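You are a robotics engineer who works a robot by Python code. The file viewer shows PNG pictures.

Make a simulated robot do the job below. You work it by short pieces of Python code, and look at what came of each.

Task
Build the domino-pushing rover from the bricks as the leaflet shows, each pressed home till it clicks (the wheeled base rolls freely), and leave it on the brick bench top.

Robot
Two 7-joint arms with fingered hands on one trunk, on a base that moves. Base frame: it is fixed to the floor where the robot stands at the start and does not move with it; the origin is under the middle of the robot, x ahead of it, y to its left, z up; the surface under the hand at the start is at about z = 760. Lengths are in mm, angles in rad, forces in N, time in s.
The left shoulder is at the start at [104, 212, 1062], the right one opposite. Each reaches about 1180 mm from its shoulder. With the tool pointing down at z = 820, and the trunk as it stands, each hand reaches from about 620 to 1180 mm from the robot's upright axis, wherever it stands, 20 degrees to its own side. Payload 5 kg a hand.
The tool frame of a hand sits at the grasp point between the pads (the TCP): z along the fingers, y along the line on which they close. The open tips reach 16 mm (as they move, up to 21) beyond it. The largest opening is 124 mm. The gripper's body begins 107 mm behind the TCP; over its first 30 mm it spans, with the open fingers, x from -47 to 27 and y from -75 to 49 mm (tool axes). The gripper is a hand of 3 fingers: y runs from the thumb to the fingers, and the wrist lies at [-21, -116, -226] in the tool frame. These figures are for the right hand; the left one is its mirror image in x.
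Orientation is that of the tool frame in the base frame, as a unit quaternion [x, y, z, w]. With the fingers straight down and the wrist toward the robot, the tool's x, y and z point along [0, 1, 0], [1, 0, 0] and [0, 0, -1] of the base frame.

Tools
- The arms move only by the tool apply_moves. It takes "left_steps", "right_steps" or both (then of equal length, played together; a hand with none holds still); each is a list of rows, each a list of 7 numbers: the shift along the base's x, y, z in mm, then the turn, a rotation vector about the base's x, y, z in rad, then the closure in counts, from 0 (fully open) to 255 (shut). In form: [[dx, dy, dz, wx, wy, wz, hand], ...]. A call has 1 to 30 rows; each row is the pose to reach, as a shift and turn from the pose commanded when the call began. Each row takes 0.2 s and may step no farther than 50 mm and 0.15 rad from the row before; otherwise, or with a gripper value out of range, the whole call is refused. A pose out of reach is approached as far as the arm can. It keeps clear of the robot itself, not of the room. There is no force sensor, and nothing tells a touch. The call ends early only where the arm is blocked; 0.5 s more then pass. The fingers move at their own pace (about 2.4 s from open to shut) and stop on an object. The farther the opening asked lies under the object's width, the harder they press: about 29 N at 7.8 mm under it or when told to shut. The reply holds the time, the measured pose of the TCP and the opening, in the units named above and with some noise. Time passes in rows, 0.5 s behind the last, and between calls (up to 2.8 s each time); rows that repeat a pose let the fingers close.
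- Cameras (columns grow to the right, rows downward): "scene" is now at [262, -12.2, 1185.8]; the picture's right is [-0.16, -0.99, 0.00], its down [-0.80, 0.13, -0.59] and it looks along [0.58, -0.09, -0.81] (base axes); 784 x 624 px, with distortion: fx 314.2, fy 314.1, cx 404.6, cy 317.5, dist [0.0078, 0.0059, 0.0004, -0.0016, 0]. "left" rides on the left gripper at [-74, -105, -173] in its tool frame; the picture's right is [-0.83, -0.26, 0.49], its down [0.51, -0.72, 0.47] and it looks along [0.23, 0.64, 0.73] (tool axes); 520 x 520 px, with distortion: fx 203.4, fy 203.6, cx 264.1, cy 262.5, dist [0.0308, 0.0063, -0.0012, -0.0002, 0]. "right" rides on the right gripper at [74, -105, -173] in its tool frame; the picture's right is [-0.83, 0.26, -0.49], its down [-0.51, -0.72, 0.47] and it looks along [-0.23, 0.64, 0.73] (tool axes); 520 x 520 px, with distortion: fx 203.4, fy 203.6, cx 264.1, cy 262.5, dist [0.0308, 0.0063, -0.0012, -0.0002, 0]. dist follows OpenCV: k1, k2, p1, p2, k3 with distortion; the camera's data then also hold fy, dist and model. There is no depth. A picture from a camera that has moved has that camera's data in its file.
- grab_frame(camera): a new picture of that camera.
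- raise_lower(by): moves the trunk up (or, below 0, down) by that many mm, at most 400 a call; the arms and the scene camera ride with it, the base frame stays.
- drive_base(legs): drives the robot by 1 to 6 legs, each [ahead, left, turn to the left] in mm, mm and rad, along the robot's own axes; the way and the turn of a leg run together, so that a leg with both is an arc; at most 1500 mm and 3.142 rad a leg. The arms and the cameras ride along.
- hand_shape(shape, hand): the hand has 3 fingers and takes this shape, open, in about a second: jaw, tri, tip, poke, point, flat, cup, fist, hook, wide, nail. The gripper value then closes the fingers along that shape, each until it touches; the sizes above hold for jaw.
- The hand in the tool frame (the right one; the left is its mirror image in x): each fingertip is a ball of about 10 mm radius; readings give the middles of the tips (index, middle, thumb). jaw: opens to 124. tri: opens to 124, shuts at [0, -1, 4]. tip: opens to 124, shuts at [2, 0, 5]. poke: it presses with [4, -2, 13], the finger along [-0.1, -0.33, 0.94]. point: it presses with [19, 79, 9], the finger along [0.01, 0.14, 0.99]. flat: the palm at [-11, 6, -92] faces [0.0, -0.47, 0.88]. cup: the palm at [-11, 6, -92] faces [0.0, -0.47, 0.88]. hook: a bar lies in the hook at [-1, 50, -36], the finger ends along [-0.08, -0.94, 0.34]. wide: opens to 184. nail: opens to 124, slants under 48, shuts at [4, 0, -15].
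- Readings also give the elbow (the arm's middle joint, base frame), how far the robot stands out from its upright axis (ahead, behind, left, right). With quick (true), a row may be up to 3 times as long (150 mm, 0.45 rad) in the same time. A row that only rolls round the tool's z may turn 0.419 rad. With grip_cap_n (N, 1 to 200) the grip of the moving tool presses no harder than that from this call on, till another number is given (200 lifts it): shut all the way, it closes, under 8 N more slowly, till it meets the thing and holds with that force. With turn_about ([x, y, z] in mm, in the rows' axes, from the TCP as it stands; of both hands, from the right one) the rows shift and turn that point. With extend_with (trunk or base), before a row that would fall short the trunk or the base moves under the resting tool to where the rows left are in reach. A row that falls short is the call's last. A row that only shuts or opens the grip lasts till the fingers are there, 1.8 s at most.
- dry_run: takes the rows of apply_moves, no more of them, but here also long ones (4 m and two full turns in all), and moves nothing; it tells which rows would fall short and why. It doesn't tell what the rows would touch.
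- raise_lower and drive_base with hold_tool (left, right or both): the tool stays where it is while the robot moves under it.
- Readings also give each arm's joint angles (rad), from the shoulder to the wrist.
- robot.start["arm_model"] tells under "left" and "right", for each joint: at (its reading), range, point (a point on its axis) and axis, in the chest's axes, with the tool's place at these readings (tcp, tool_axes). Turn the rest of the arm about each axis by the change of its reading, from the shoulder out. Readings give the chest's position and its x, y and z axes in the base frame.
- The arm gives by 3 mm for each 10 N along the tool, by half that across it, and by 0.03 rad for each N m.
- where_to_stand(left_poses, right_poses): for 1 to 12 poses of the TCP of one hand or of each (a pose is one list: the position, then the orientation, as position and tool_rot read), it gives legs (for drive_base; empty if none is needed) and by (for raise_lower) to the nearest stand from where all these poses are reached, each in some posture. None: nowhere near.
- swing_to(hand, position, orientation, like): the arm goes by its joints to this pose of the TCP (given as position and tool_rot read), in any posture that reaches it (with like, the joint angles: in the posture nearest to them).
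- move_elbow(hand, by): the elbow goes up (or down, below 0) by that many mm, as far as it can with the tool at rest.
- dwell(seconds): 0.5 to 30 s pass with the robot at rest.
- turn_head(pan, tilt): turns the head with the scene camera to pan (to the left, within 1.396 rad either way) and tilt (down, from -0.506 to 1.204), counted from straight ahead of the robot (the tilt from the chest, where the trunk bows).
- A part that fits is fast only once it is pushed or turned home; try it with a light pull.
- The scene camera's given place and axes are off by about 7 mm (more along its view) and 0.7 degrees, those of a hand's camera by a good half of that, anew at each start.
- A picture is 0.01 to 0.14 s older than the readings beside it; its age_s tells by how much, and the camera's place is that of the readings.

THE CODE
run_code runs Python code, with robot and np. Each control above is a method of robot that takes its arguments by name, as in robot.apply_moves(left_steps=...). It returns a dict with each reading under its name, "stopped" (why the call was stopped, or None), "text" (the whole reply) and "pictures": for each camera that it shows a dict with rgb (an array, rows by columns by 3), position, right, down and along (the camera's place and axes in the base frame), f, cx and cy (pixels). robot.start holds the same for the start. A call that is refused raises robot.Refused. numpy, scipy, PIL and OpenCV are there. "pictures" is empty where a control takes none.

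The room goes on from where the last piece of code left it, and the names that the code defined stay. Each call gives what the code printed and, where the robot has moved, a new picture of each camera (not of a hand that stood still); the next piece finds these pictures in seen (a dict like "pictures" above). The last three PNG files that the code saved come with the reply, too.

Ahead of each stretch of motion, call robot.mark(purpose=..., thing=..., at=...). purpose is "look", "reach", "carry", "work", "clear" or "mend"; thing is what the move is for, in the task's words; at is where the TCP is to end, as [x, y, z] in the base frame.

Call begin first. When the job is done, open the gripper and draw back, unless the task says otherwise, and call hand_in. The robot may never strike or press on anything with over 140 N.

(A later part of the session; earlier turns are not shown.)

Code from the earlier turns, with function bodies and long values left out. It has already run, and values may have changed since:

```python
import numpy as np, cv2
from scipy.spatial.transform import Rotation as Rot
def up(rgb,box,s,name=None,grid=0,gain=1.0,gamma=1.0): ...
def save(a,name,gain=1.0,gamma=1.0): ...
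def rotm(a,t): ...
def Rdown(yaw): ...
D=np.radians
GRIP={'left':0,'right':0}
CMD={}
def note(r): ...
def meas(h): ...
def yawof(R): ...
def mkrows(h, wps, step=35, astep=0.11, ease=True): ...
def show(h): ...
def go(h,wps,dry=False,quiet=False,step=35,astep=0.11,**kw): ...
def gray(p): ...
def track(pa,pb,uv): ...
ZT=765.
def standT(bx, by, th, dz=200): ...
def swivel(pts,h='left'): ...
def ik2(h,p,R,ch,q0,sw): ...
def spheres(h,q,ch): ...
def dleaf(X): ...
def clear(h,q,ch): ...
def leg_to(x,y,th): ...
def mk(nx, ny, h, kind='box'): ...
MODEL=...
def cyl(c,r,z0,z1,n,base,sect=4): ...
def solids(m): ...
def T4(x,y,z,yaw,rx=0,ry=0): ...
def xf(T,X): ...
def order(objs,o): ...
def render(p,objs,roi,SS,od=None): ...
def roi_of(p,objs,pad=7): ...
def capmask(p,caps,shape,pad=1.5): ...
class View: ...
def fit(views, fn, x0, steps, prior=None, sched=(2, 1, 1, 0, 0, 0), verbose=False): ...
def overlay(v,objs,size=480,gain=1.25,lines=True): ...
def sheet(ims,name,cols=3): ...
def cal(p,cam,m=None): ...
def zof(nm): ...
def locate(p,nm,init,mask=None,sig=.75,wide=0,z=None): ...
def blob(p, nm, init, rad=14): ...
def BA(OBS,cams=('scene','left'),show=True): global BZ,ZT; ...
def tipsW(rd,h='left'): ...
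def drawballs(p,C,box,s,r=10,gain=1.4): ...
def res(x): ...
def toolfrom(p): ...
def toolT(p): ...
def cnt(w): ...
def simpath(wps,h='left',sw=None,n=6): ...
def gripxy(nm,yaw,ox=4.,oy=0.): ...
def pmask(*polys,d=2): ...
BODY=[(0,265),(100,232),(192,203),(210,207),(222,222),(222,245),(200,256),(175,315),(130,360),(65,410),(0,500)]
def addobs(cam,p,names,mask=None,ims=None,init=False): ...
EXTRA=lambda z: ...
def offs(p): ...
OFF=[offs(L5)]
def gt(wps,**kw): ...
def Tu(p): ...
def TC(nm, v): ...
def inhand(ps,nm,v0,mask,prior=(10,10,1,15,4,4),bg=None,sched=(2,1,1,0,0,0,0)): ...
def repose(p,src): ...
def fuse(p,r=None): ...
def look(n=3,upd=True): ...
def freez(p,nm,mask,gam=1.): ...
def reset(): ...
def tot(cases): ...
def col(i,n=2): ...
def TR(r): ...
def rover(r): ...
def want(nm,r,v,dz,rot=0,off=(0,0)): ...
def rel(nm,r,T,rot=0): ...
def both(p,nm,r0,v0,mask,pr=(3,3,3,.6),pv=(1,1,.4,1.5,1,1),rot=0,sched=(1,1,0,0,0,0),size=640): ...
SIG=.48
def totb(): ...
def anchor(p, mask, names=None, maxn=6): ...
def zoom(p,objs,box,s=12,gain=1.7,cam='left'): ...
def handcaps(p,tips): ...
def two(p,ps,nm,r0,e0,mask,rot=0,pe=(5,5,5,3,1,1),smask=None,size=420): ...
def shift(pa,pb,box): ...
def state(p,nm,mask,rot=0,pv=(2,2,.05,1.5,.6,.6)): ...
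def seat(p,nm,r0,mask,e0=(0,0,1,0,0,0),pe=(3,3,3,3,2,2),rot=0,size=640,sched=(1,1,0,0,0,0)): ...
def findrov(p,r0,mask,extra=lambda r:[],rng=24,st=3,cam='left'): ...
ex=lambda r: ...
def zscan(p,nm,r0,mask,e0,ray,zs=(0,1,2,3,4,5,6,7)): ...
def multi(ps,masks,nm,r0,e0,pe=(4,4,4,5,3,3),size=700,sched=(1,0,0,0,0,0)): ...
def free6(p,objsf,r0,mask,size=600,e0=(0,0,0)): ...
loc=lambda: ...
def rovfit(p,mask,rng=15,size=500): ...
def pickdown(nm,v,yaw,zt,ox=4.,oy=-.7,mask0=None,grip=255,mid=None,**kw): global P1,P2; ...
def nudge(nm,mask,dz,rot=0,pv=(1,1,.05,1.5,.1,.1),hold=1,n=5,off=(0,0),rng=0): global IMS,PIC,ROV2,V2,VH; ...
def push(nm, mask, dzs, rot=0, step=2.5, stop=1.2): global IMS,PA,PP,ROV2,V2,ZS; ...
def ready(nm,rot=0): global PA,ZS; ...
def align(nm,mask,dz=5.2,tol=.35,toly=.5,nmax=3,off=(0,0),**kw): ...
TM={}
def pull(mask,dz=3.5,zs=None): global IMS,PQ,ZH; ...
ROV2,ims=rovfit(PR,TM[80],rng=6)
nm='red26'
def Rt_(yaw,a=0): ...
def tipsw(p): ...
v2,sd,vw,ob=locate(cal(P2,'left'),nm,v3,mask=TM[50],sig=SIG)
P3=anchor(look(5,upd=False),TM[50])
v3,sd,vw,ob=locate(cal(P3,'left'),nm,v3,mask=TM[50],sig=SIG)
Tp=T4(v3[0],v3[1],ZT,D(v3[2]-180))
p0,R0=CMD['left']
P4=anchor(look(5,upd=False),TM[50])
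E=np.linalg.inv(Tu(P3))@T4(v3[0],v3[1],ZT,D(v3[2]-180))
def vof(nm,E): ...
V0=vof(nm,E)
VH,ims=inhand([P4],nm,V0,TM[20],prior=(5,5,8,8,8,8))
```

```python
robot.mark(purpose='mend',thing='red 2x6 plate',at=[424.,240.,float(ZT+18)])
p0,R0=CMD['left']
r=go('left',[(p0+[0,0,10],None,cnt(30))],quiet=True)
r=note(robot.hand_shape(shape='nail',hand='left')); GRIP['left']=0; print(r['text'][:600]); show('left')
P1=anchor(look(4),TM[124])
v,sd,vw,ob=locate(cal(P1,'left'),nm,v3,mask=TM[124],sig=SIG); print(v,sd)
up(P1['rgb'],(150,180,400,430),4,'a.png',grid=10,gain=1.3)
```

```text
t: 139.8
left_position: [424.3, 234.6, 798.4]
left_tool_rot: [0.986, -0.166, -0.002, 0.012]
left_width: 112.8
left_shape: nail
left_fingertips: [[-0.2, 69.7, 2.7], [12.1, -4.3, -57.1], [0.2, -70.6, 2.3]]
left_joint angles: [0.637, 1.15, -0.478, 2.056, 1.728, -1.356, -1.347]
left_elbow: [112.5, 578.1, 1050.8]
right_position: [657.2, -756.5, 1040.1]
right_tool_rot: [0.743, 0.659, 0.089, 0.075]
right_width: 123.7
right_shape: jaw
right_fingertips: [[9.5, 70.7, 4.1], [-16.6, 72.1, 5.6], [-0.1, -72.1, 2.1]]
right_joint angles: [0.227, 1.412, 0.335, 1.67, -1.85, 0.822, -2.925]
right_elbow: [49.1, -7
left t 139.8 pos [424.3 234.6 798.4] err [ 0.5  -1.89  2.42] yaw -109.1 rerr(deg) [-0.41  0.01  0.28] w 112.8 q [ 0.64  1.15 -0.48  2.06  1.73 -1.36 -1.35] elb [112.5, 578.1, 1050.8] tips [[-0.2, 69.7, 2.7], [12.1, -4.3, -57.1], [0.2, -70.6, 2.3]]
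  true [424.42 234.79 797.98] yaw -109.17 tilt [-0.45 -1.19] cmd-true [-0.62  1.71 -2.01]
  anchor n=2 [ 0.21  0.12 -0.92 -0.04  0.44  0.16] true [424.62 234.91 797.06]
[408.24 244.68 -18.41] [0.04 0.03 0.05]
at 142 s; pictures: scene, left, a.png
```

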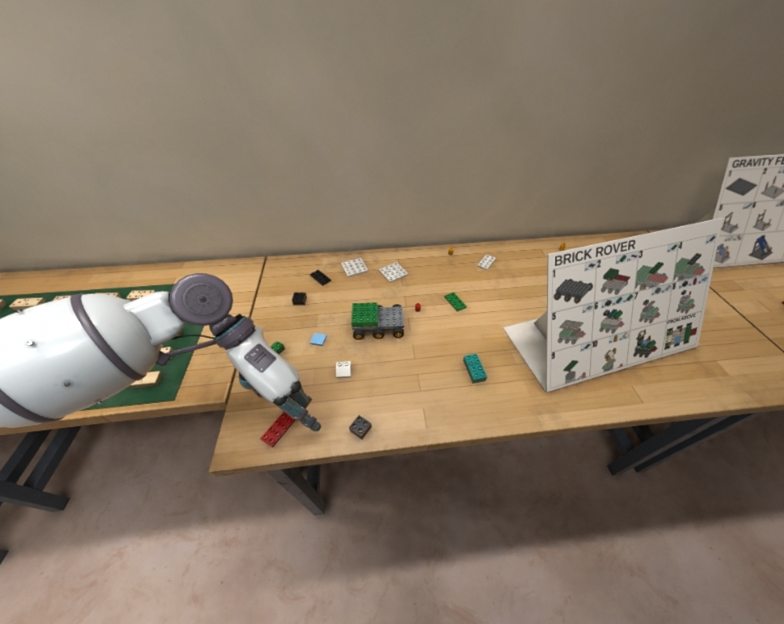

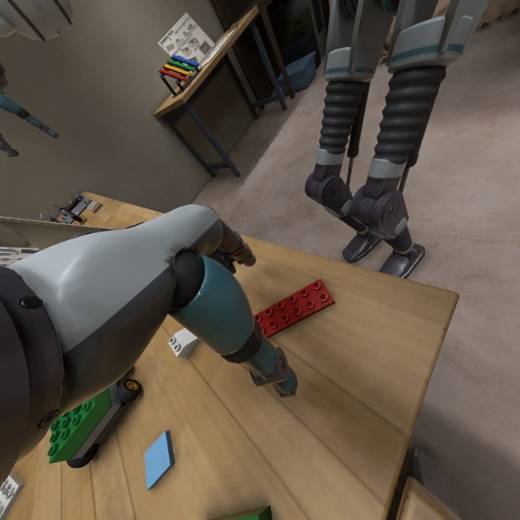

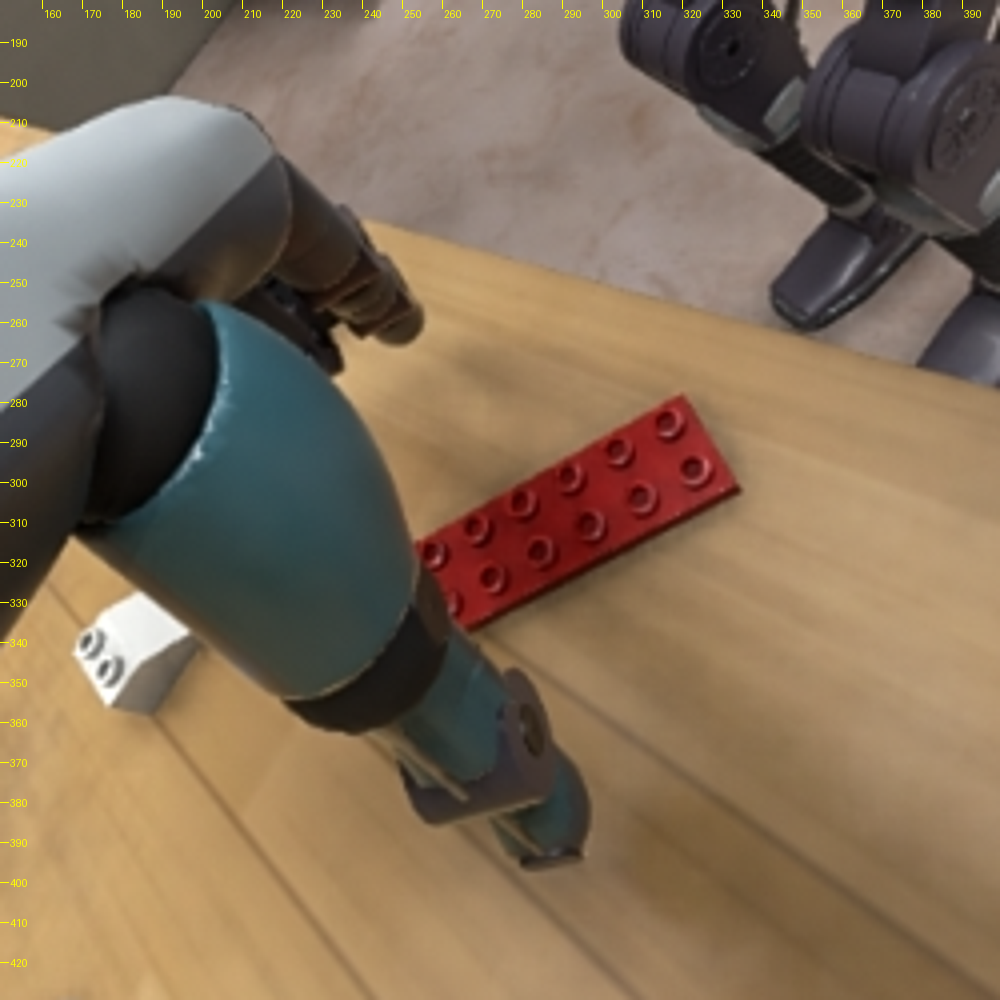

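```python
h=v[2]-90; f=D(h-90); c=v[:2]-16*np.array([np.cos(f),np.sin(f)]); R=Rt_(h,0); xy=c-(R@np.array([-1.,-.7,4.5]))[:2]; OFF[0]=offs(P1)
r=gt([(np.r_[xy,ZT+34],R,cnt(43),2.),(None,None,None),(None,None,None),(None,None,None),(np.r_[xy,ZT+27],None,None,3.5)]); P2=anchor(look(4),TM[50]); OFF[0]=offs(P2)
v2,sd,vw,ob=locate(cal(P2,'left'),nm,v,mask=TM[50],sig=SIG); print(v2,sd)
Tp=T4(v2[0],v2[1],ZT,D(v2[2]-180)); print(xf(np.linalg.inv(Tp),tipsw(P2)))
save(drawballs(cal(P2,'left'),tipsw(P2),(205,235,335,375),7),'a.png')
```

```text
left t 145.7 pos [424.5 239.3 785.8] err [ 1.17 -0.93  1.01] yaw -108.5 rerr(deg) [-0.17  0.01  0.12] w 43.2 q [ 0.63  1.15 -0.49  2.05  1.69 -1.34 -1.34] elb [110.3, 581.4, 1052.9] tips [[-2.9, 30.2, -15.2], [13.6, -4.1, -57.9], [-1.8, -33.7, -15.5]]
  true [424.46 239.13 786.51] yaw -108.59 tilt [0.05 0.14] cmd-true [-1.13  1.1  -1.72]
  anchor n=2 [-0.22 -0.62 -0.77 -0.13  0.48 -0.18] true [424.23 238.51 785.74]
[408.49 244.66 -18.33] [0.04 0.04 0.08]
[[-13.85  31.1   42.  ]
 [-15.25 -32.79  42.45]]
at 146 s; pictures: scene, left, a.png
```

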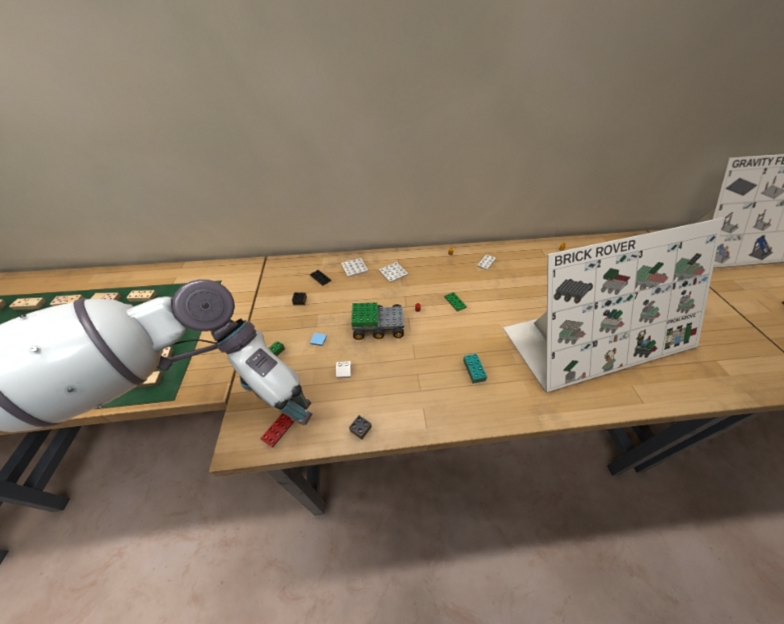

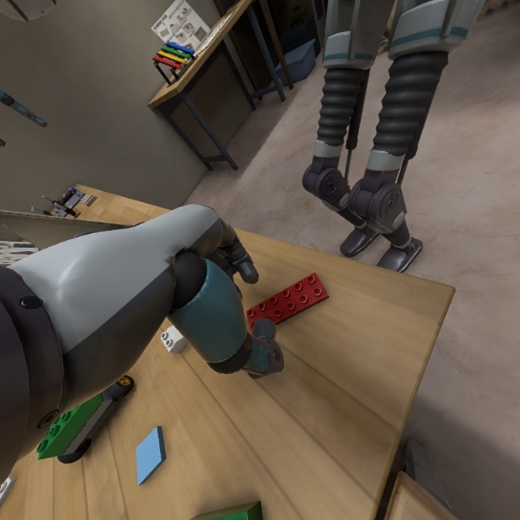

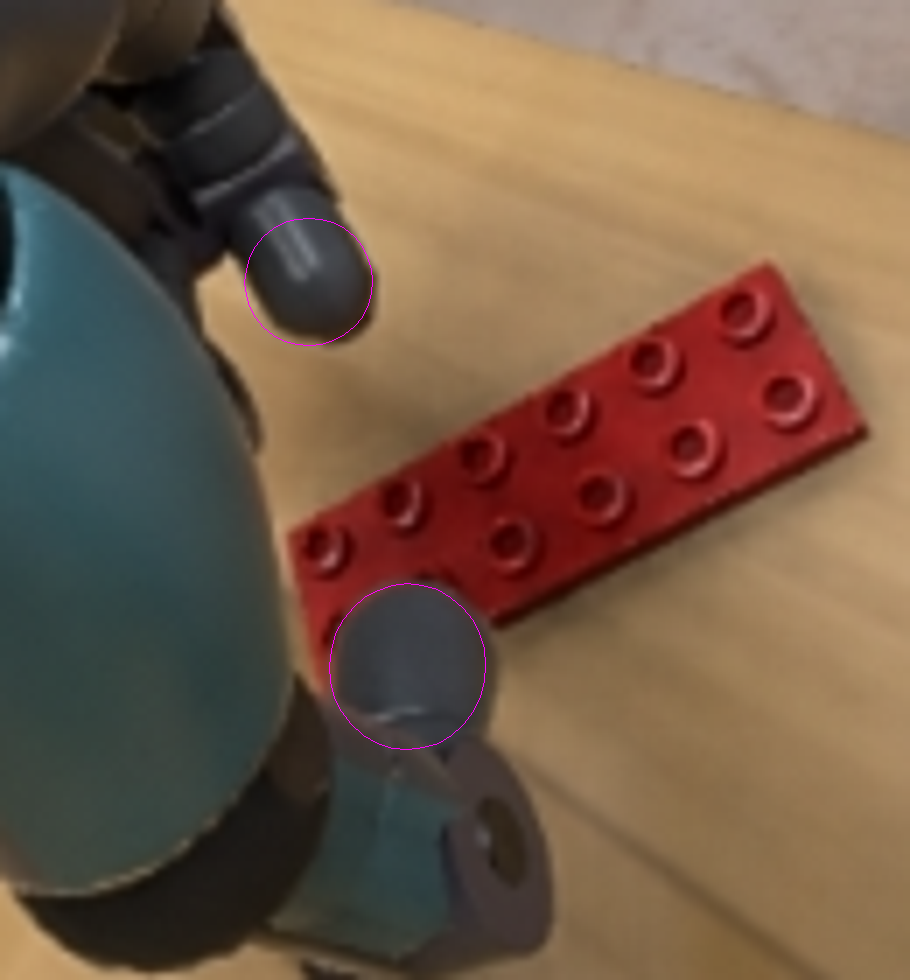

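```python
NM={}
NM[43]=pmask(BODY,[(175,250),(205,255),(232,277),(246,303),(251,324),(256,319),(266,317),(275,324),(277,340),(285,360),(284,372),(274,378),(246,378),(222,376),(208,364),(170,315)],[(215,222),(234,230),(245,245),(258,270),(258,281),(251,285),(243,282),(238,274),(234,277),(243,296),(205,254)])
h=v2[2]-90; f=D(h-90); c=v2[:2]-16*np.array([np.cos(f),np.sin(f)]); R=Rt_(h,0); xy=c-(R@np.array([-2.3,-1.5,0]))[:2]
r=gt([(np.r_[xy,ZT+6],R,None,10),(np.r_[xy,ZT-1.5],None,None,3.8)]); P2=anchor(look(4,upd=False),NM[43])
v2,sd,vw,ob=locate(cal(P2,'left'),nm,v2,mask=NM[43],sig=SIG); print(v2,sd)
Tp=T4(v2[0],v2[1],ZT,D(v2[2]-180)); print(xf(np.linalg.inv(Tp),tipsw(P2)))
save(drawballs(cal(P2,'left'),tipsw(P2),(205,235,335,375),7),'a.png')
```

```text
left t 147.0 pos [424.4 238.9 757.4] err [-0.08 -0.3   0.98] yaw -108.5 rerr(deg) [-0.04 -0.01 -0.15] w 43.8 q [ 0.62  1.13 -0.52  2.02  1.67 -1.32 -1.37] elb [111.0, 575.4, 1042.6] tips [[-3.8, 32.5, -15.3], [12.3, -4.6, -56.1], [-3.3, -32.0, -16.7]]
  true [424.62 238.67 757.89] yaw -108.58 tilt [0.05 0.13] cmd-true [-0.14  0.52 -1.46]
  anchor n=1 [-0.31 -0.18 -0.3  -0.01  0.16 -0.09] true [424.31 238.49 757.59]
[407.6  244.49 -18.41] [0.04 0.04 0.08]
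[[-13.84  32.95  13.93]
 [-14.55 -31.55  15.49]]
at 147 s; pictures: scene, left, a.png
```

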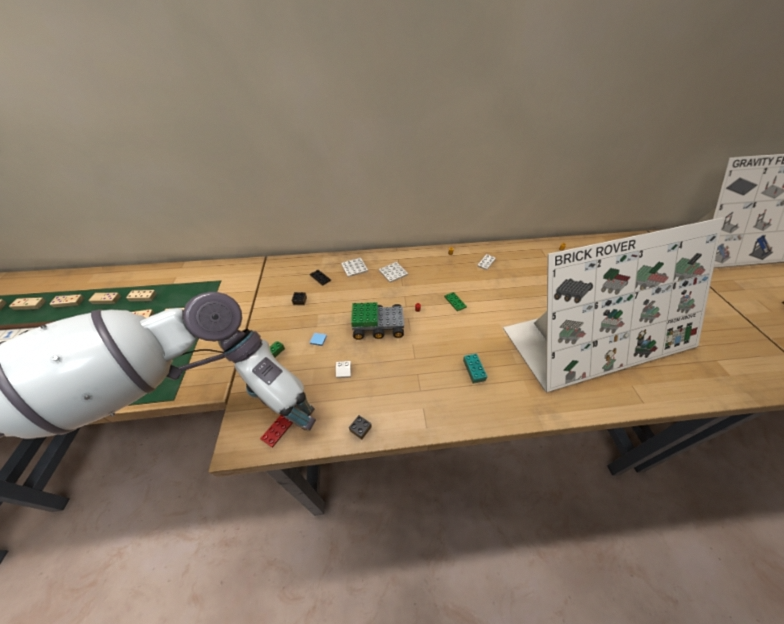

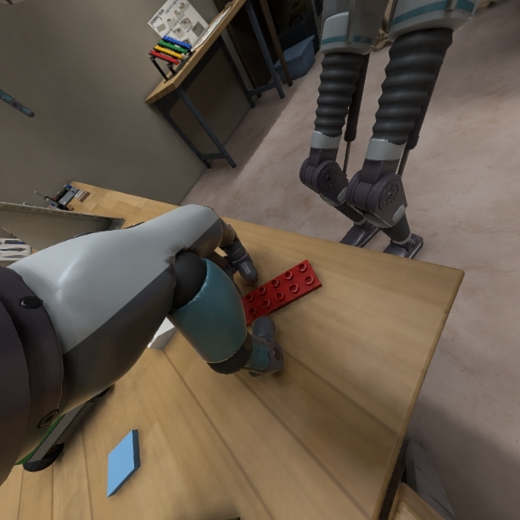

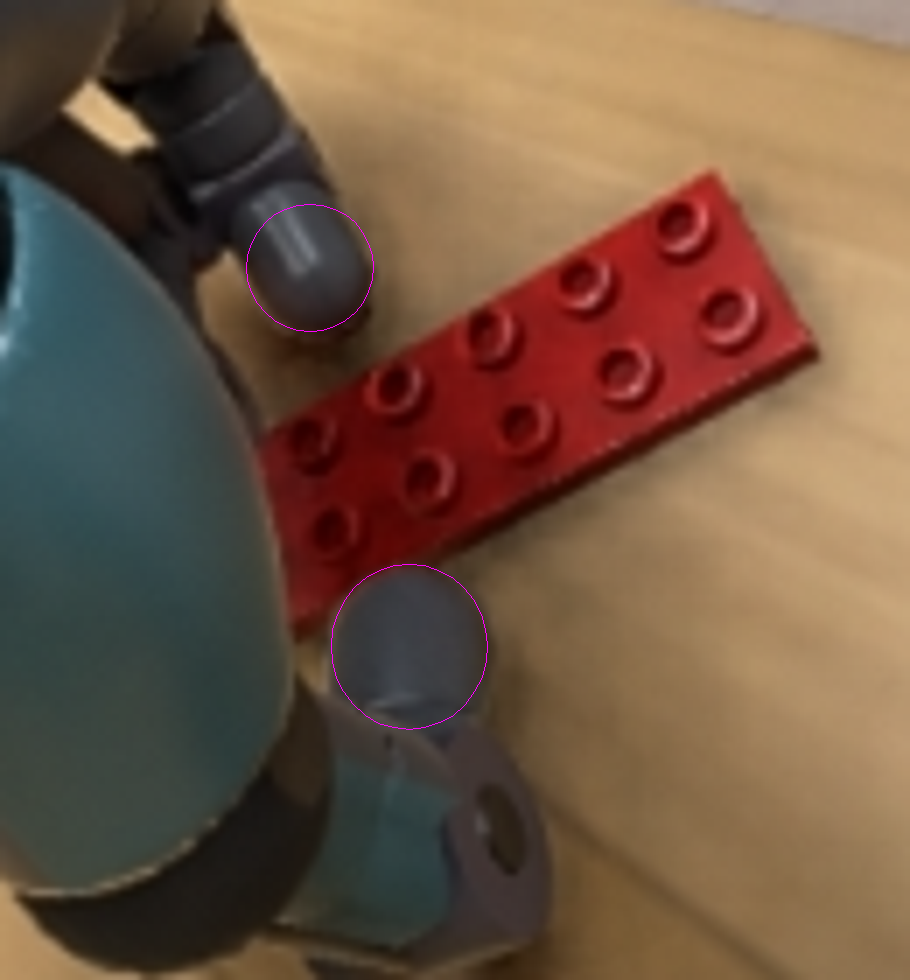

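```python
p0,R0=CMD['left']
r=go('left',[(p0+[0,0,-3.],None,None,1.5)]); P2b=anchor(look(4,upd=False),NM[43])
v2b,sd,vw,ob=locate(cal(P2b,'left'),nm,v2,mask=NM[43],sig=SIG); print(v2b,sd)
Tp=T4(v2b[0],v2b[1],ZT,D(v2b[2]-180)); print(xf(np.linalg.inv(Tp),tipsw(P2b)))
print(shift(P2,P2b,(275,255,325,310)))
sheet([drawballs(cal(p,'left'),tipsw(p),(225,255,295,345),9) for p in(P2,P2b)],'a.png',2)
```

```text
left t 147.9 pos [424.6 238.9 755.5] err [ 0.12 -0.3   2.08] yaw -108.5 rerr(deg) [-0.04 -0.01 -0.15] w 43.7 q [ 0.62  1.13 -0.53  2.01  1.66 -1.31 -1.38] elb [111.8, 576.2, 1038.8] tips [[-3.3, 32.4, -15.3], [12.3, -4.6, -56.1], [-3.3, -32.0, -16.7]]
  true [425.09 238.41 755.15] yaw -108.56 tilt [0.07 0.13] cmd-true [-0.61  0.79 -1.73]
  anchor n=1 [-0.34 -0.83  0.    0.02 -0.01 -0.4 ] true [424.75 237.57 755.15]
[407.81 244.58 -18.37] [0.03 0.04 0.08]
[[-14.86  33.73  11.49]
 [-15.1  -30.66  13.06]]
[-0.06 -0.63]
at 148 s; pictures: scene, a.png
```

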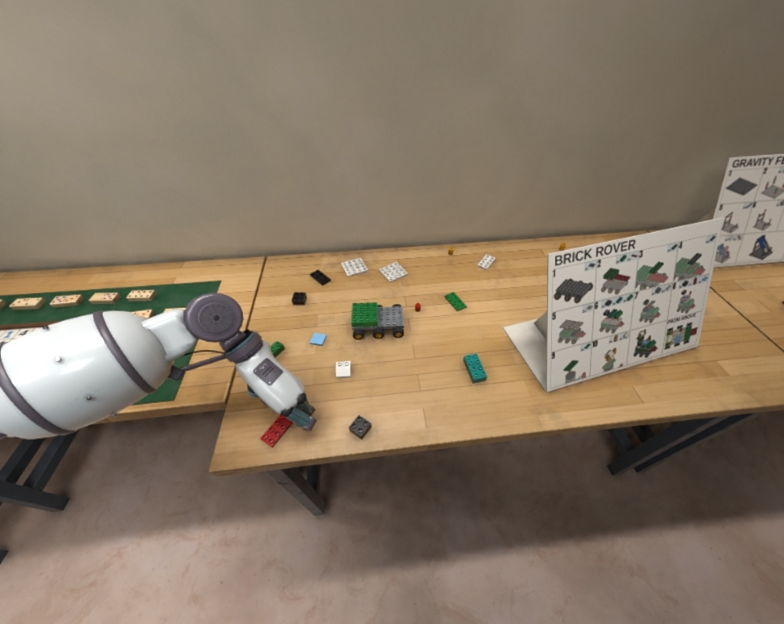

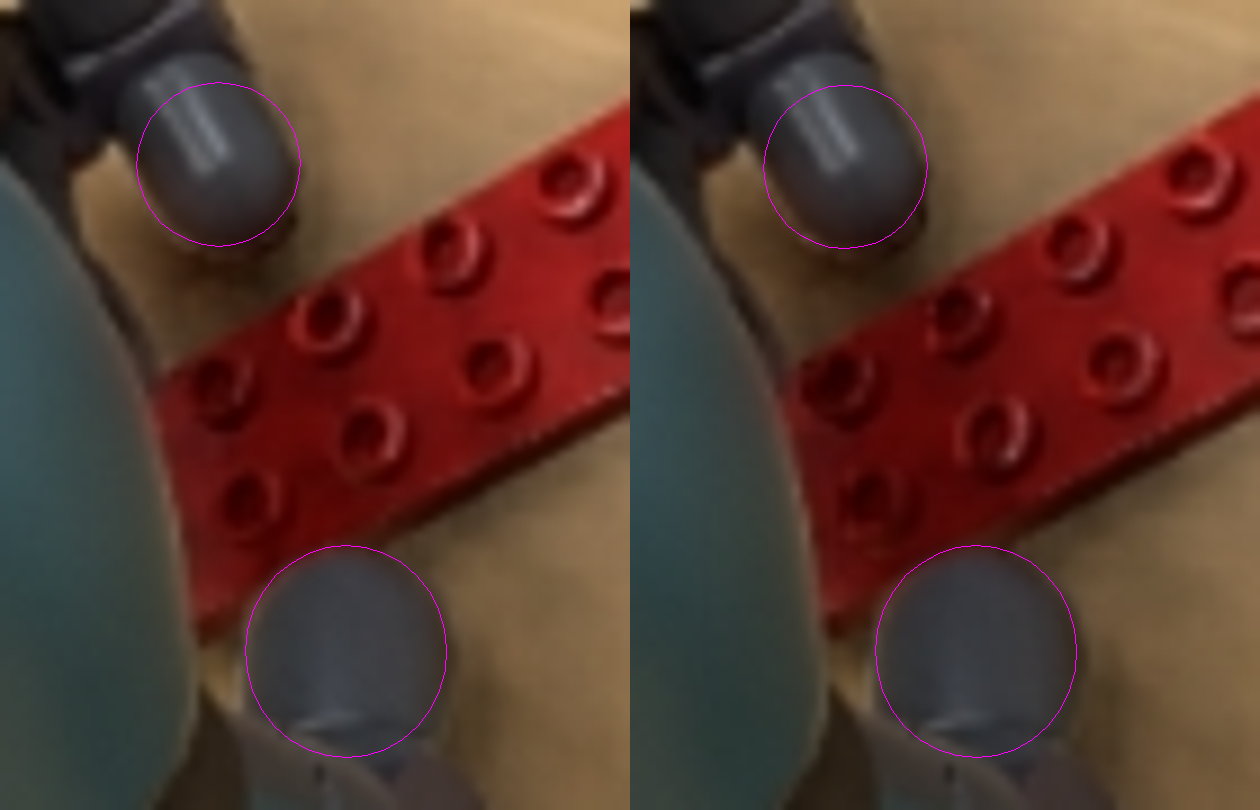

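```python
r=go('left',[(None,None,255),(None,None,None),(None,None,None)],grip_cap_n=5); P3=anchor(look(5,upd=False),NM[43])
v3,sd,vw,ob=locate(cal(P3,'left'),nm,v2b,mask=NM[43],sig=SIG); print(v3,sd)
Tp=T4(v3[0],v3[1],ZT,D(v3[2]-180)); print(xf(np.linalg.inv(Tp),tipsw(P3)))
save(drawballs(cal(P3,'left'),tipsw(P3),(205,235,335,375),7),'a.png')
```

```text
left t 150.0 pos [424.6 239.4 755.8] err [0.12 0.2  2.38] yaw -108.5 rerr(deg) [ 0.06 -0.14 -0.15] w 25.0 q [ 0.62  1.13 -0.53  2.01  1.66 -1.32 -1.38] elb [110.3, 576.2, 1038.7] tips [[-4.8, 22.1, -13.8], [12.9, -4.5, -66.3], [-3.6, -24.8, -16.2]]
  true [424.94 238.89 755.34] yaw -108.58 tilt [0.11 0.2 ] cmd-true [-0.46  0.3  -1.91]
  anchor n=1 [-0.31 -0.75  0.01  0.02 -0.01 -0.37] true [424.63 238.14 755.34]
[407.88 245.48 -18.31] [0.04 0.04 0.09]
[[-13.29  23.83  10.18]
 [-14.72 -23.06  12.76]]
at 150 s; pictures: scene, left, a.png
```

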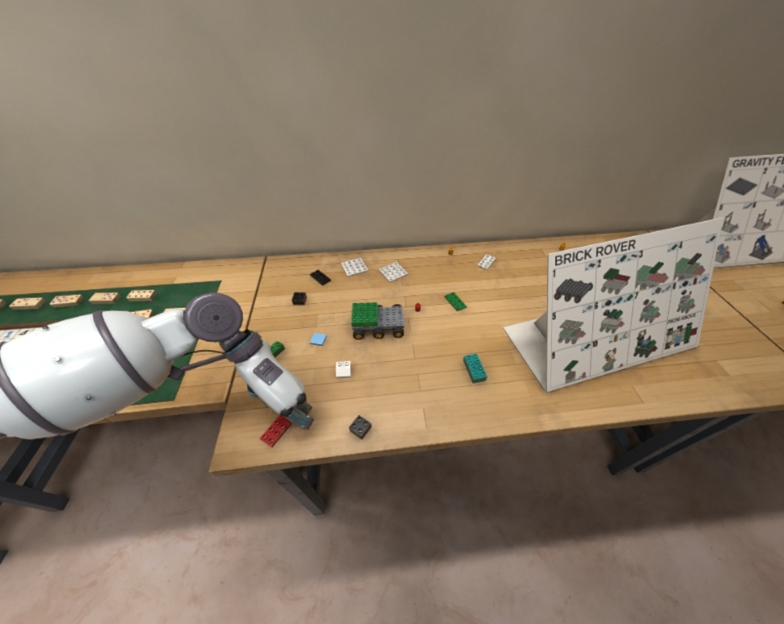

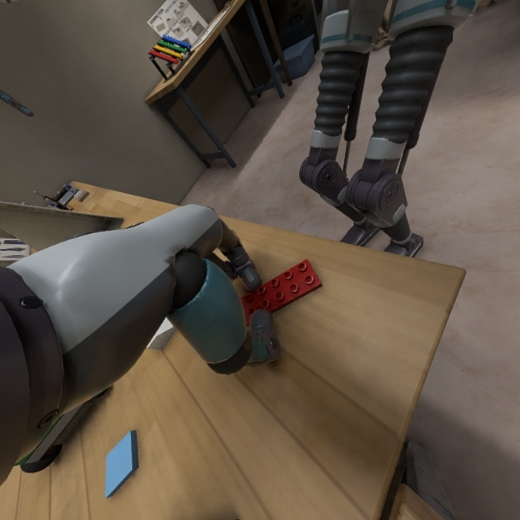

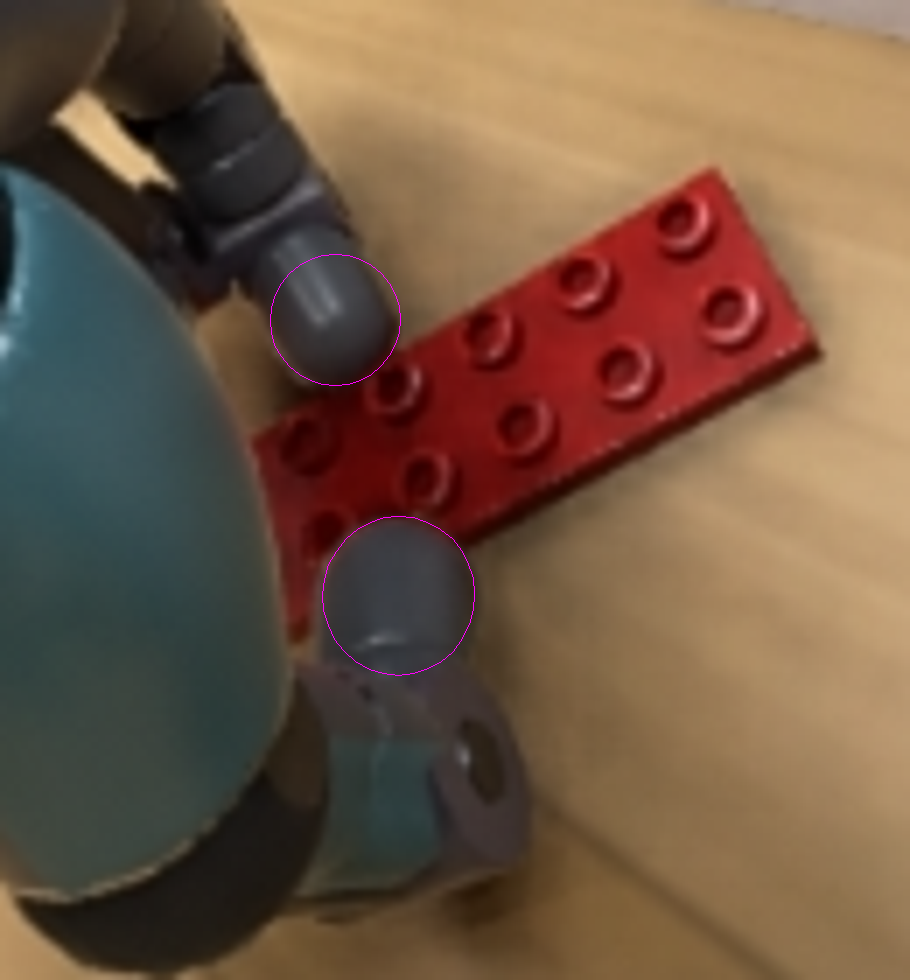

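```python
robot.mark(purpose='carry',thing='red 2x6 plate',at=[703.,89.,800.])
p0,R0=CMD['left']
r=go('left',[(p0+[0,0,16],None,None,8)]); P4=anchor(look(5,upd=False),NM[43])
NM[25]=pmask(BODY,[(175,250),(205,255),(232,277),(246,303),(250,316),(255,309),(265,307),(273,315),(275,330),(281,350),(280,360),(270,365),(244,368),(222,376),(208,364),(170,315)],[(215,222),(234,230),(248,250),(262,277),(261,287),(254,291),(246,288),(240,277),(234,280),(243,296),(205,254)])
V0=vof(nm,np.linalg.inv(Tu(P3))@T4(v3[0],v3[1],ZT,D(v3[2]-180))); print(V0)
VH,ims=inhand([P4],nm,V0,NM[25],prior=(5,5,8,8,8,8))
sheet(ims+[drawballs(cal(P4,'left'),tipsw(P4),(215,240,335,360),5)],'a.png',2); print((Tu(P4)@TC(nm,VH))[:3,3]-[0,0,ZT])
```

```text
left t 150.8 pos [425.9 238.5 770.9] err [ 1.42 -0.7   1.48] yaw -108.8 rerr(deg) [-0.06 -0.12 -0.38] w 24.4 q [ 0.63  1.14 -0.52  2.03  1.68 -1.33 -1.36] elb [112.0, 576.9, 1044.0] tips [[-4.8, 22.1, -13.8], [12.4, -4.4, -69.2], [-3.0, -24.5, -15.7]]
  true [425.99 238.11 770.61] yaw -108.70 tilt [0.14 0.12] cmd-true [-1.51  1.09 -1.19]
  anchor n=1 [-0.63 -0.61 -0.41 -0.03  0.24 -0.29] true [425.36 237.5  770.2 ]
[ -1.63 -18.21   3.54 -89.71  -0.04  -0.22]
inhand red26 [ -2.96 -17.79   3.18 -90.95   5.29  19.01] +- [0.32 0.14 0.48 0.47 0.59 0.64] rms [14.6]
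[410.07 246.89  14.68]
at 151 s; pictures: scene, left, a.png
```

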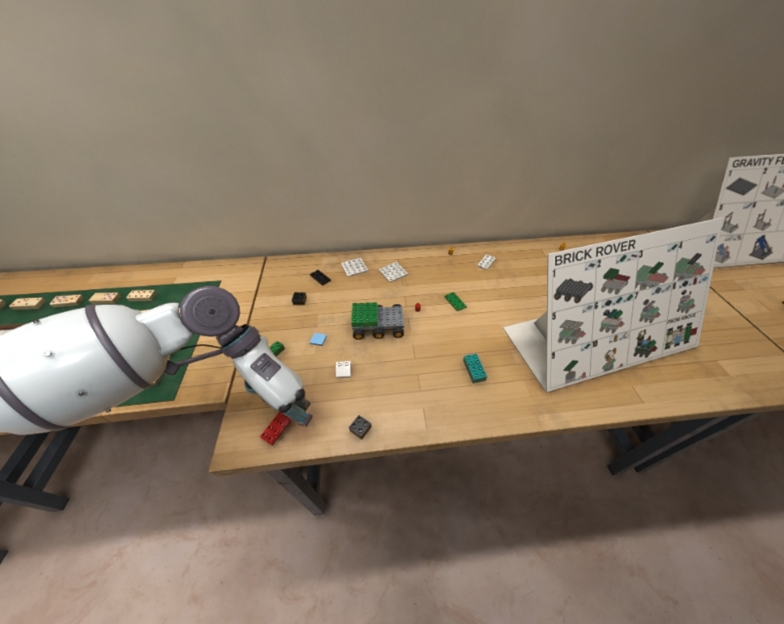

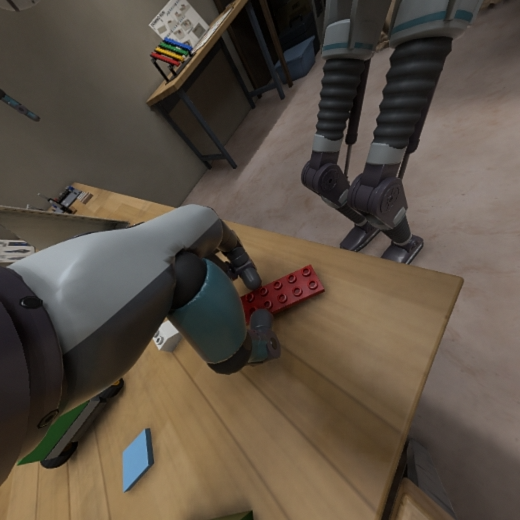

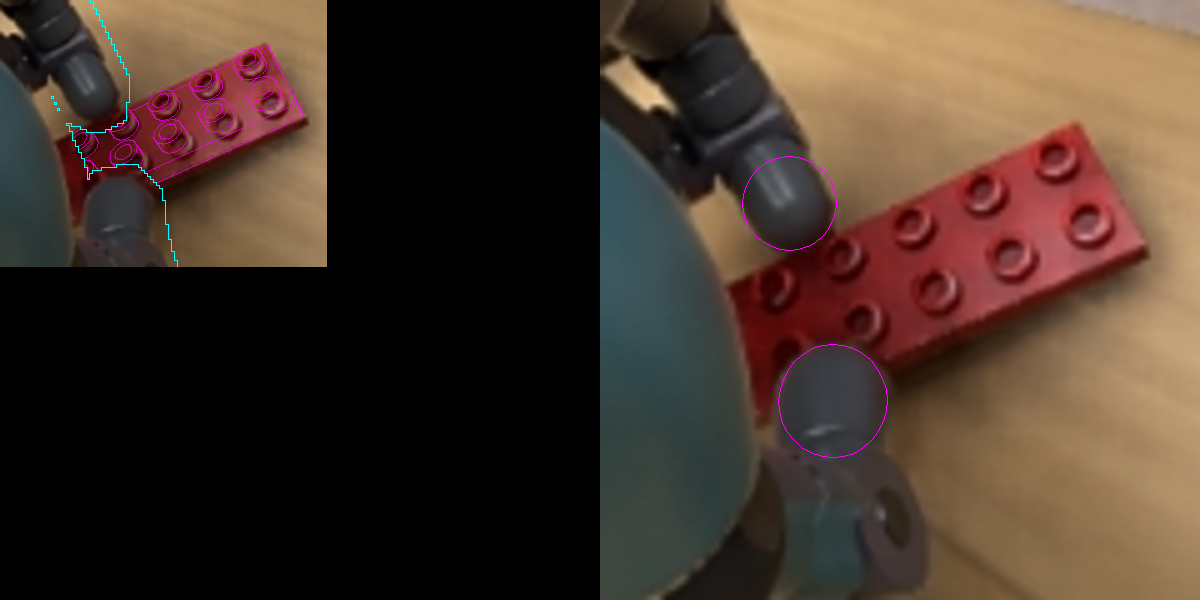

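```python
def rotv(nm,v,piv,axis,deg):
    T=TC(nm,v); M=np.eye(4); M[:3,:3]=rotm(axis,D(deg)); M[:3,3]=piv-M[:3,:3]@piv; return vof(nm,M@T)
res_=[]
for a in (5,10,15):
    v0=rotv(nm,V0,np.array([-1.5,-3.5,8]),[1,0,0],a)
    vv,ims=inhand([P4],nm,v0,NM[25],prior=(5,5,8,8,8,4),sched=(1,1,0,0,0,0,0)); res_+=ims
    T=Tu(P4)@TC(nm,vv); print(xf(T,[[48,0,0],[-48,0,0]])[:,2]-ZT)
sheet(res_,'a.png',3)
```

```text
inhand red26 [ -2.17 -18.05   0.39 -90.44   8.01   0.77] +- [0.16 0.06 0.23 0.18 0.33 0.28] rms [8.7]
[ 4.98 18.48]
inhand red26 [ -2.52 -18.15   0.89 -90.47   7.81   1.11] +- [0.15 0.06 0.22 0.2  0.35 0.28] rms [8.9]
[ 5.65 18.81]
inhand red26 [ -2.05 -18.03   0.21 -90.53   7.87   0.51] +- [0.15 0.06 0.22 0.18 0.34 0.27] rms [8.8]
[ 4.92 18.19]
at 151 s; pictures: a.png
```

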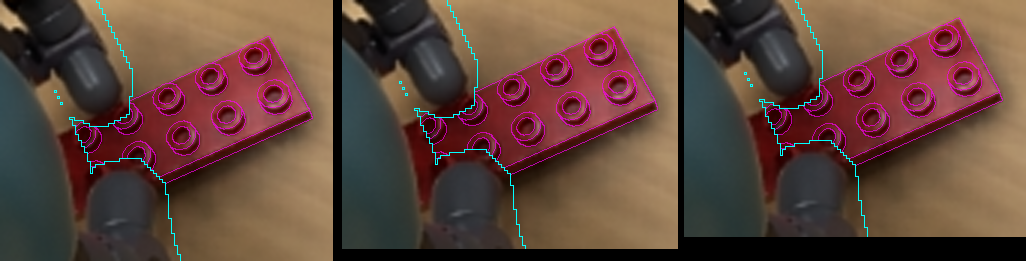

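```python
VH=np.array([-2.15,-18.05,.4,-90.47,7.9,.7])
p1,R1=want(nm,ROV2,VH,16,off=(5,0)); print(p1,yawof(R1))
simpath([((440,230,825),Rdown(D(-100)),0),(np.r_[p1[:2]*.9+np.array([425,238])*.1,838],R1,0),(p1,R1,0)])
OFF[0]=offs(P4); t0=toolfrom(P4)[0]
Rm=Rot.from_rotvec(Rot.from_matrix(R1@Rdown(D(-108.7)).T).as_rotvec()*.9).as_matrix()@Rdown(D(-108.7))
r=gt([(np.r_[t0[:2]+[6,-3],800],Rdown(D(-104)),None,15),(np.r_[t0[:2]+[35,-20],830],Rdown(D(-90)),None,25),(np.r_[p1[:2]*.9+t0[:2]*.1,840],Rm,None,25),(np.r_[p1[:2],828],R1,None,16),(p1,R1,None,9)],astep=.11)
PIC=anchor(look(5),NM[25]); OFF[0]=offs(PIC)
ROV2,V2,IMS=both(PIC,nm,ROV2,VH,NM[25],pr=(3,3,3,.15),pv=(3,3,2,3,6,2)); sheet(IMS,'a.png',2)
```

```text
[707.06  87.92 804.83] 15.220670614359706
  sim [440. 230. 825.] True [ 0.66  1.18 -0.46  2.1   1.71 -1.28 -1.17] sw 78 leaf/wall/bench [458. 390. 166.]
  sim [678.86 102.93 838.  ] True [ 1.42  0.89 -1.27  2.02  0.52 -1.33  1.48] sw 78 leaf/wall/bench [258. 250. 198.]
  sim [707.06  87.92 804.83] True [ 1.41  0.82 -1.29  1.92  0.49 -1.28  1.47] sw 78 leaf/wall/bench [233. 228. 181.]
left t 156.7 pos [706.2  88.9 805.4] err [ 0.02 -0.72  1.35] yaw 15.8 rerr(deg) [-0.25 -0.16  0.22] w 23.9 q [ 0.88  0.48 -0.53  1.92  0.22 -1.49  0.94] elb [244.8, 356.1, 871.9] tips [[-5.1, 21.7, -13.6], [12.4, -4.4, -69.2], [-3.4, -24.9, -15.5]]
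  true [706.09  88.54 805.39] yaw 15.76 tilt [ 2.81 -7.51] cmd-true [ 0.09  1.08 -1.34]
  anchor n=4 [ 0.18  0.75 -0.1   0.32  0.28  0.58] true [706.27  89.29 805.29]
rover [696.1  121.71 -75.44  -0.08] +- [0.04 0.07 0.03 0.08] hand [ -3.12 -16.24   2.38 -87.83  19.74  -2.67] +- [0.23 0.11 0.4  0.38 0.62 0.53] rms 14.7
  REL(x,y,z,yaw,rx,ry) [ 0.65 -1.02 18.69  3.65  3.41 11.72]
at 157 s; pictures: scene, left, a.png
```

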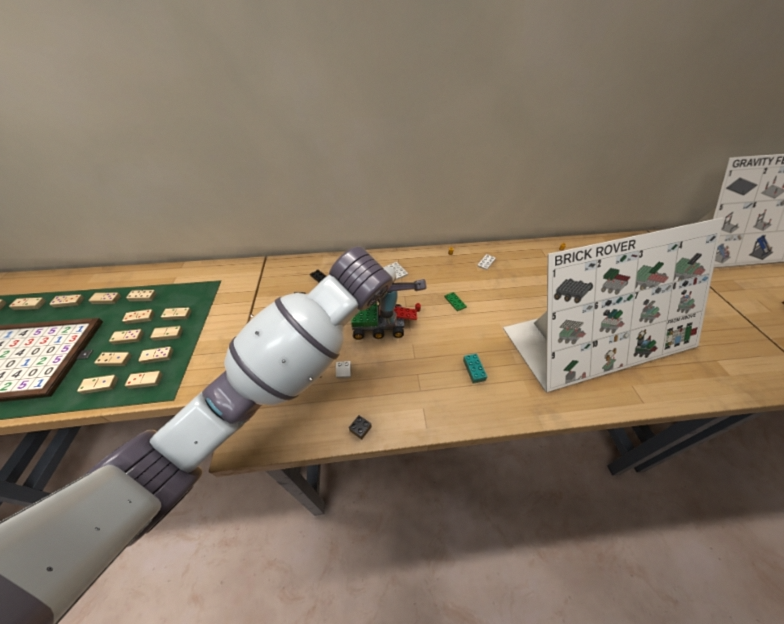

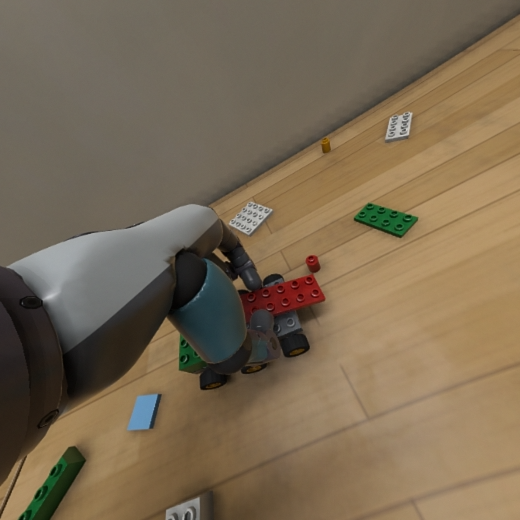

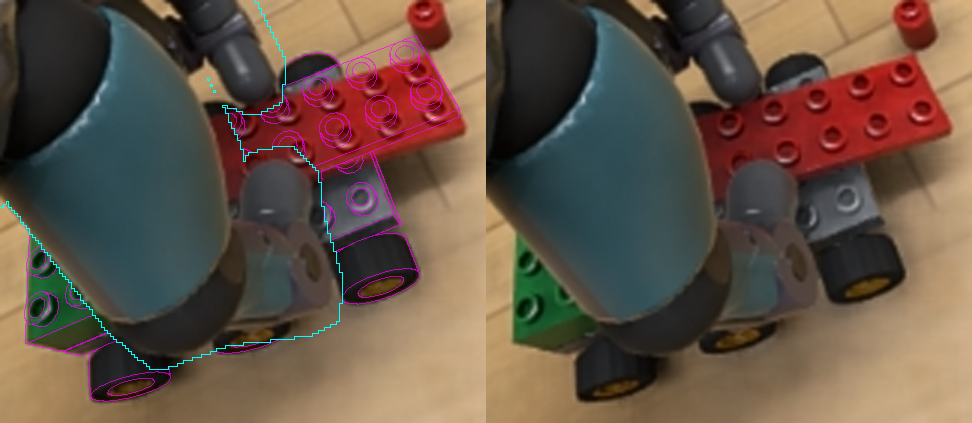

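```python
res_=[]
for a in (20,26,32):
    v0=rotv(nm,V0,np.array([-1.5,-3.5,8]),[1,0,0],a)
    r_,vv,ims=both(PIC,nm,ROV2,v0,NM[25],pr=(3,3,3,.15),pv=(3,3,3,3,6,3),size=420); res_+=ims[:1]
    T=np.linalg.inv(TR(r_))@Tu(PIC)@TC(nm,vv); print(xf(T,[[48,0,0],[12,0,0],[-48,0,0]])-[0,0,9.6])
sheet(res_,'a.png',3)
```

```text
rover [696.11 121.68 -75.42  -0.04] +- [0.04 0.06 0.03 0.08] hand [ -3.27 -16.86   1.45 -90.51  23.89  -3.38] +- [0.23 0.12 0.38 0.35 0.6  0.61] rms 13.9
  REL(x,y,z,yaw,rx,ry) [ 1.15 -1.13 17.88  1.02  3.78 15.96]
[[95.29  0.15  4.73]
 [60.68 -0.81 14.59]
 [ 3.   -2.42 31.04]]
rover [696.09 121.63 -75.43   0.04] +- [0.03 0.05 0.03 0.06] hand [ -3.77 -17.03  -3.29 -89.56  25.75  -1.66] +- [0.13 0.06 0.22 0.17 0.29 0.29] rms 10.7
  REL(x,y,z,yaw,rx,ry) [ 1.85 -1.61 13.15  1.87  2.19 17.77]
[[95.53  0.21 -1.46]
 [61.27 -1.16  9.5 ]
 [ 4.16 -3.43 27.76]]
rover [696.08 121.62 -75.42   0.07] +- [0.03 0.05 0.03 0.07] hand [ -3.37 -16.88  -4.09 -89.78  25.26  -1.88] +- [0.12 0.06 0.21 0.16 0.27 0.3 ] rms 10.6
  REL(x,y,z,yaw,rx,ry) [ 1.81 -1.18 12.3   1.65  2.38 17.29]
[[95.62  0.48 -1.93]
 [61.26 -0.77  8.75]
 [ 4.   -2.85 26.54]]
at 157 s; pictures: a.png
```

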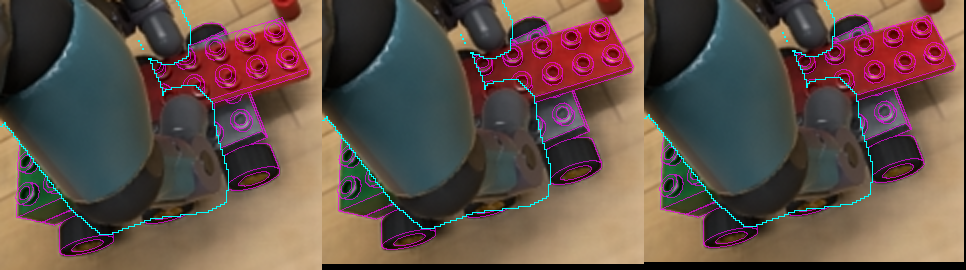

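```python
Vc=np.array([-3.55,-16.95,-3.7,-89.65,25.5,-1.75]); M=TC(nm,Vc)@np.linalg.inv(TC(nm,V0))
piv=np.linalg.lstsq((np.eye(3)-M[:3,:3])[1:,1:],M[1:3,3],rcond=None)[0]; print('pivot y,z',piv, 'dx',M[0,3])
VL=rotv(nm,Vc,np.array([0,-3.5,8.]),[1,0,0],-25.5); print(VL,V0)
VH=VL.copy(); VH[4]=0; VH[5]=-1.
p1,R1=want(nm,ROV2,VH,4.3,off=(2.5,0)); print(p1,toolfrom(PIC)[0])
r=gt([(p1,R1,None,3.)],astep=.04)
PIC=anchor(look(5),NM[25]); OFF[0]=offs(PIC)
ROV2=findrov(PIC,ROV2,NM[25],lambda r:[(nm,Tu(PIC)@TC(nm,VH))],rng=9)
ROV2,V2,IMS=both(PIC,nm,ROV2,VH,NM[25],pr=(3,3,3,.15),pv=(3,3,2,3,4,2)); sheet(IMS,'a.png',2)
```

```text
pivot y,z [-1.71  5.91] dx -1.8873502286906194
[ -3.55 -19.3    2.92 -89.27   0.01  -1.69] [ -1.63 -18.21   3.54 -89.71  -0.04  -0.22]
[707.52  92.39 792.54] [706.27  89.29 805.29]
left t 158.0 pos [708.   91.6 794.2] err [ 0.57 -1.13  2.91] yaw 13.9 rerr(deg) [ 0.06 -0.03  0.3 ] w 23.9 q [ 0.93  0.47 -0.6   1.87  0.19 -1.57  0.87] elb [268.4, 347.0, 882.2] tips [[-5.1, 21.7, -13.6], [12.4, -4.4, -69.2], [-3.4, -24.9, -15.5]]
  true [707.68  91.43 793.42] yaw 13.78 tilt [-1.06 -0.05] cmd-true [-0.25  1.3  -2.13]
  anchor n=4 [ 0.17  0.45  0.28 -0.48 -0.77  0.54] true [707.85  91.88 793.7 ]
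  roll search [(0.206, 3.0), (0.282, 0.0), (0.311, 6.0), (0.376, -3.0)]
rover [697.25 120.03 -75.23   0.09] +- [0.03 0.06 0.03 0.06] hand [ -3.85 -18.4    3.35 -90.29   1.77  -0.34] +- [0.11 0.07 0.17 0.19 0.35 0.26] rms 10.3
  REL(x,y,z,yaw,rx,ry) [ 0.17 -1.02  5.68 -1.27 -0.66  1.94]
at 158 s; pictures: scene, left, a.png
```

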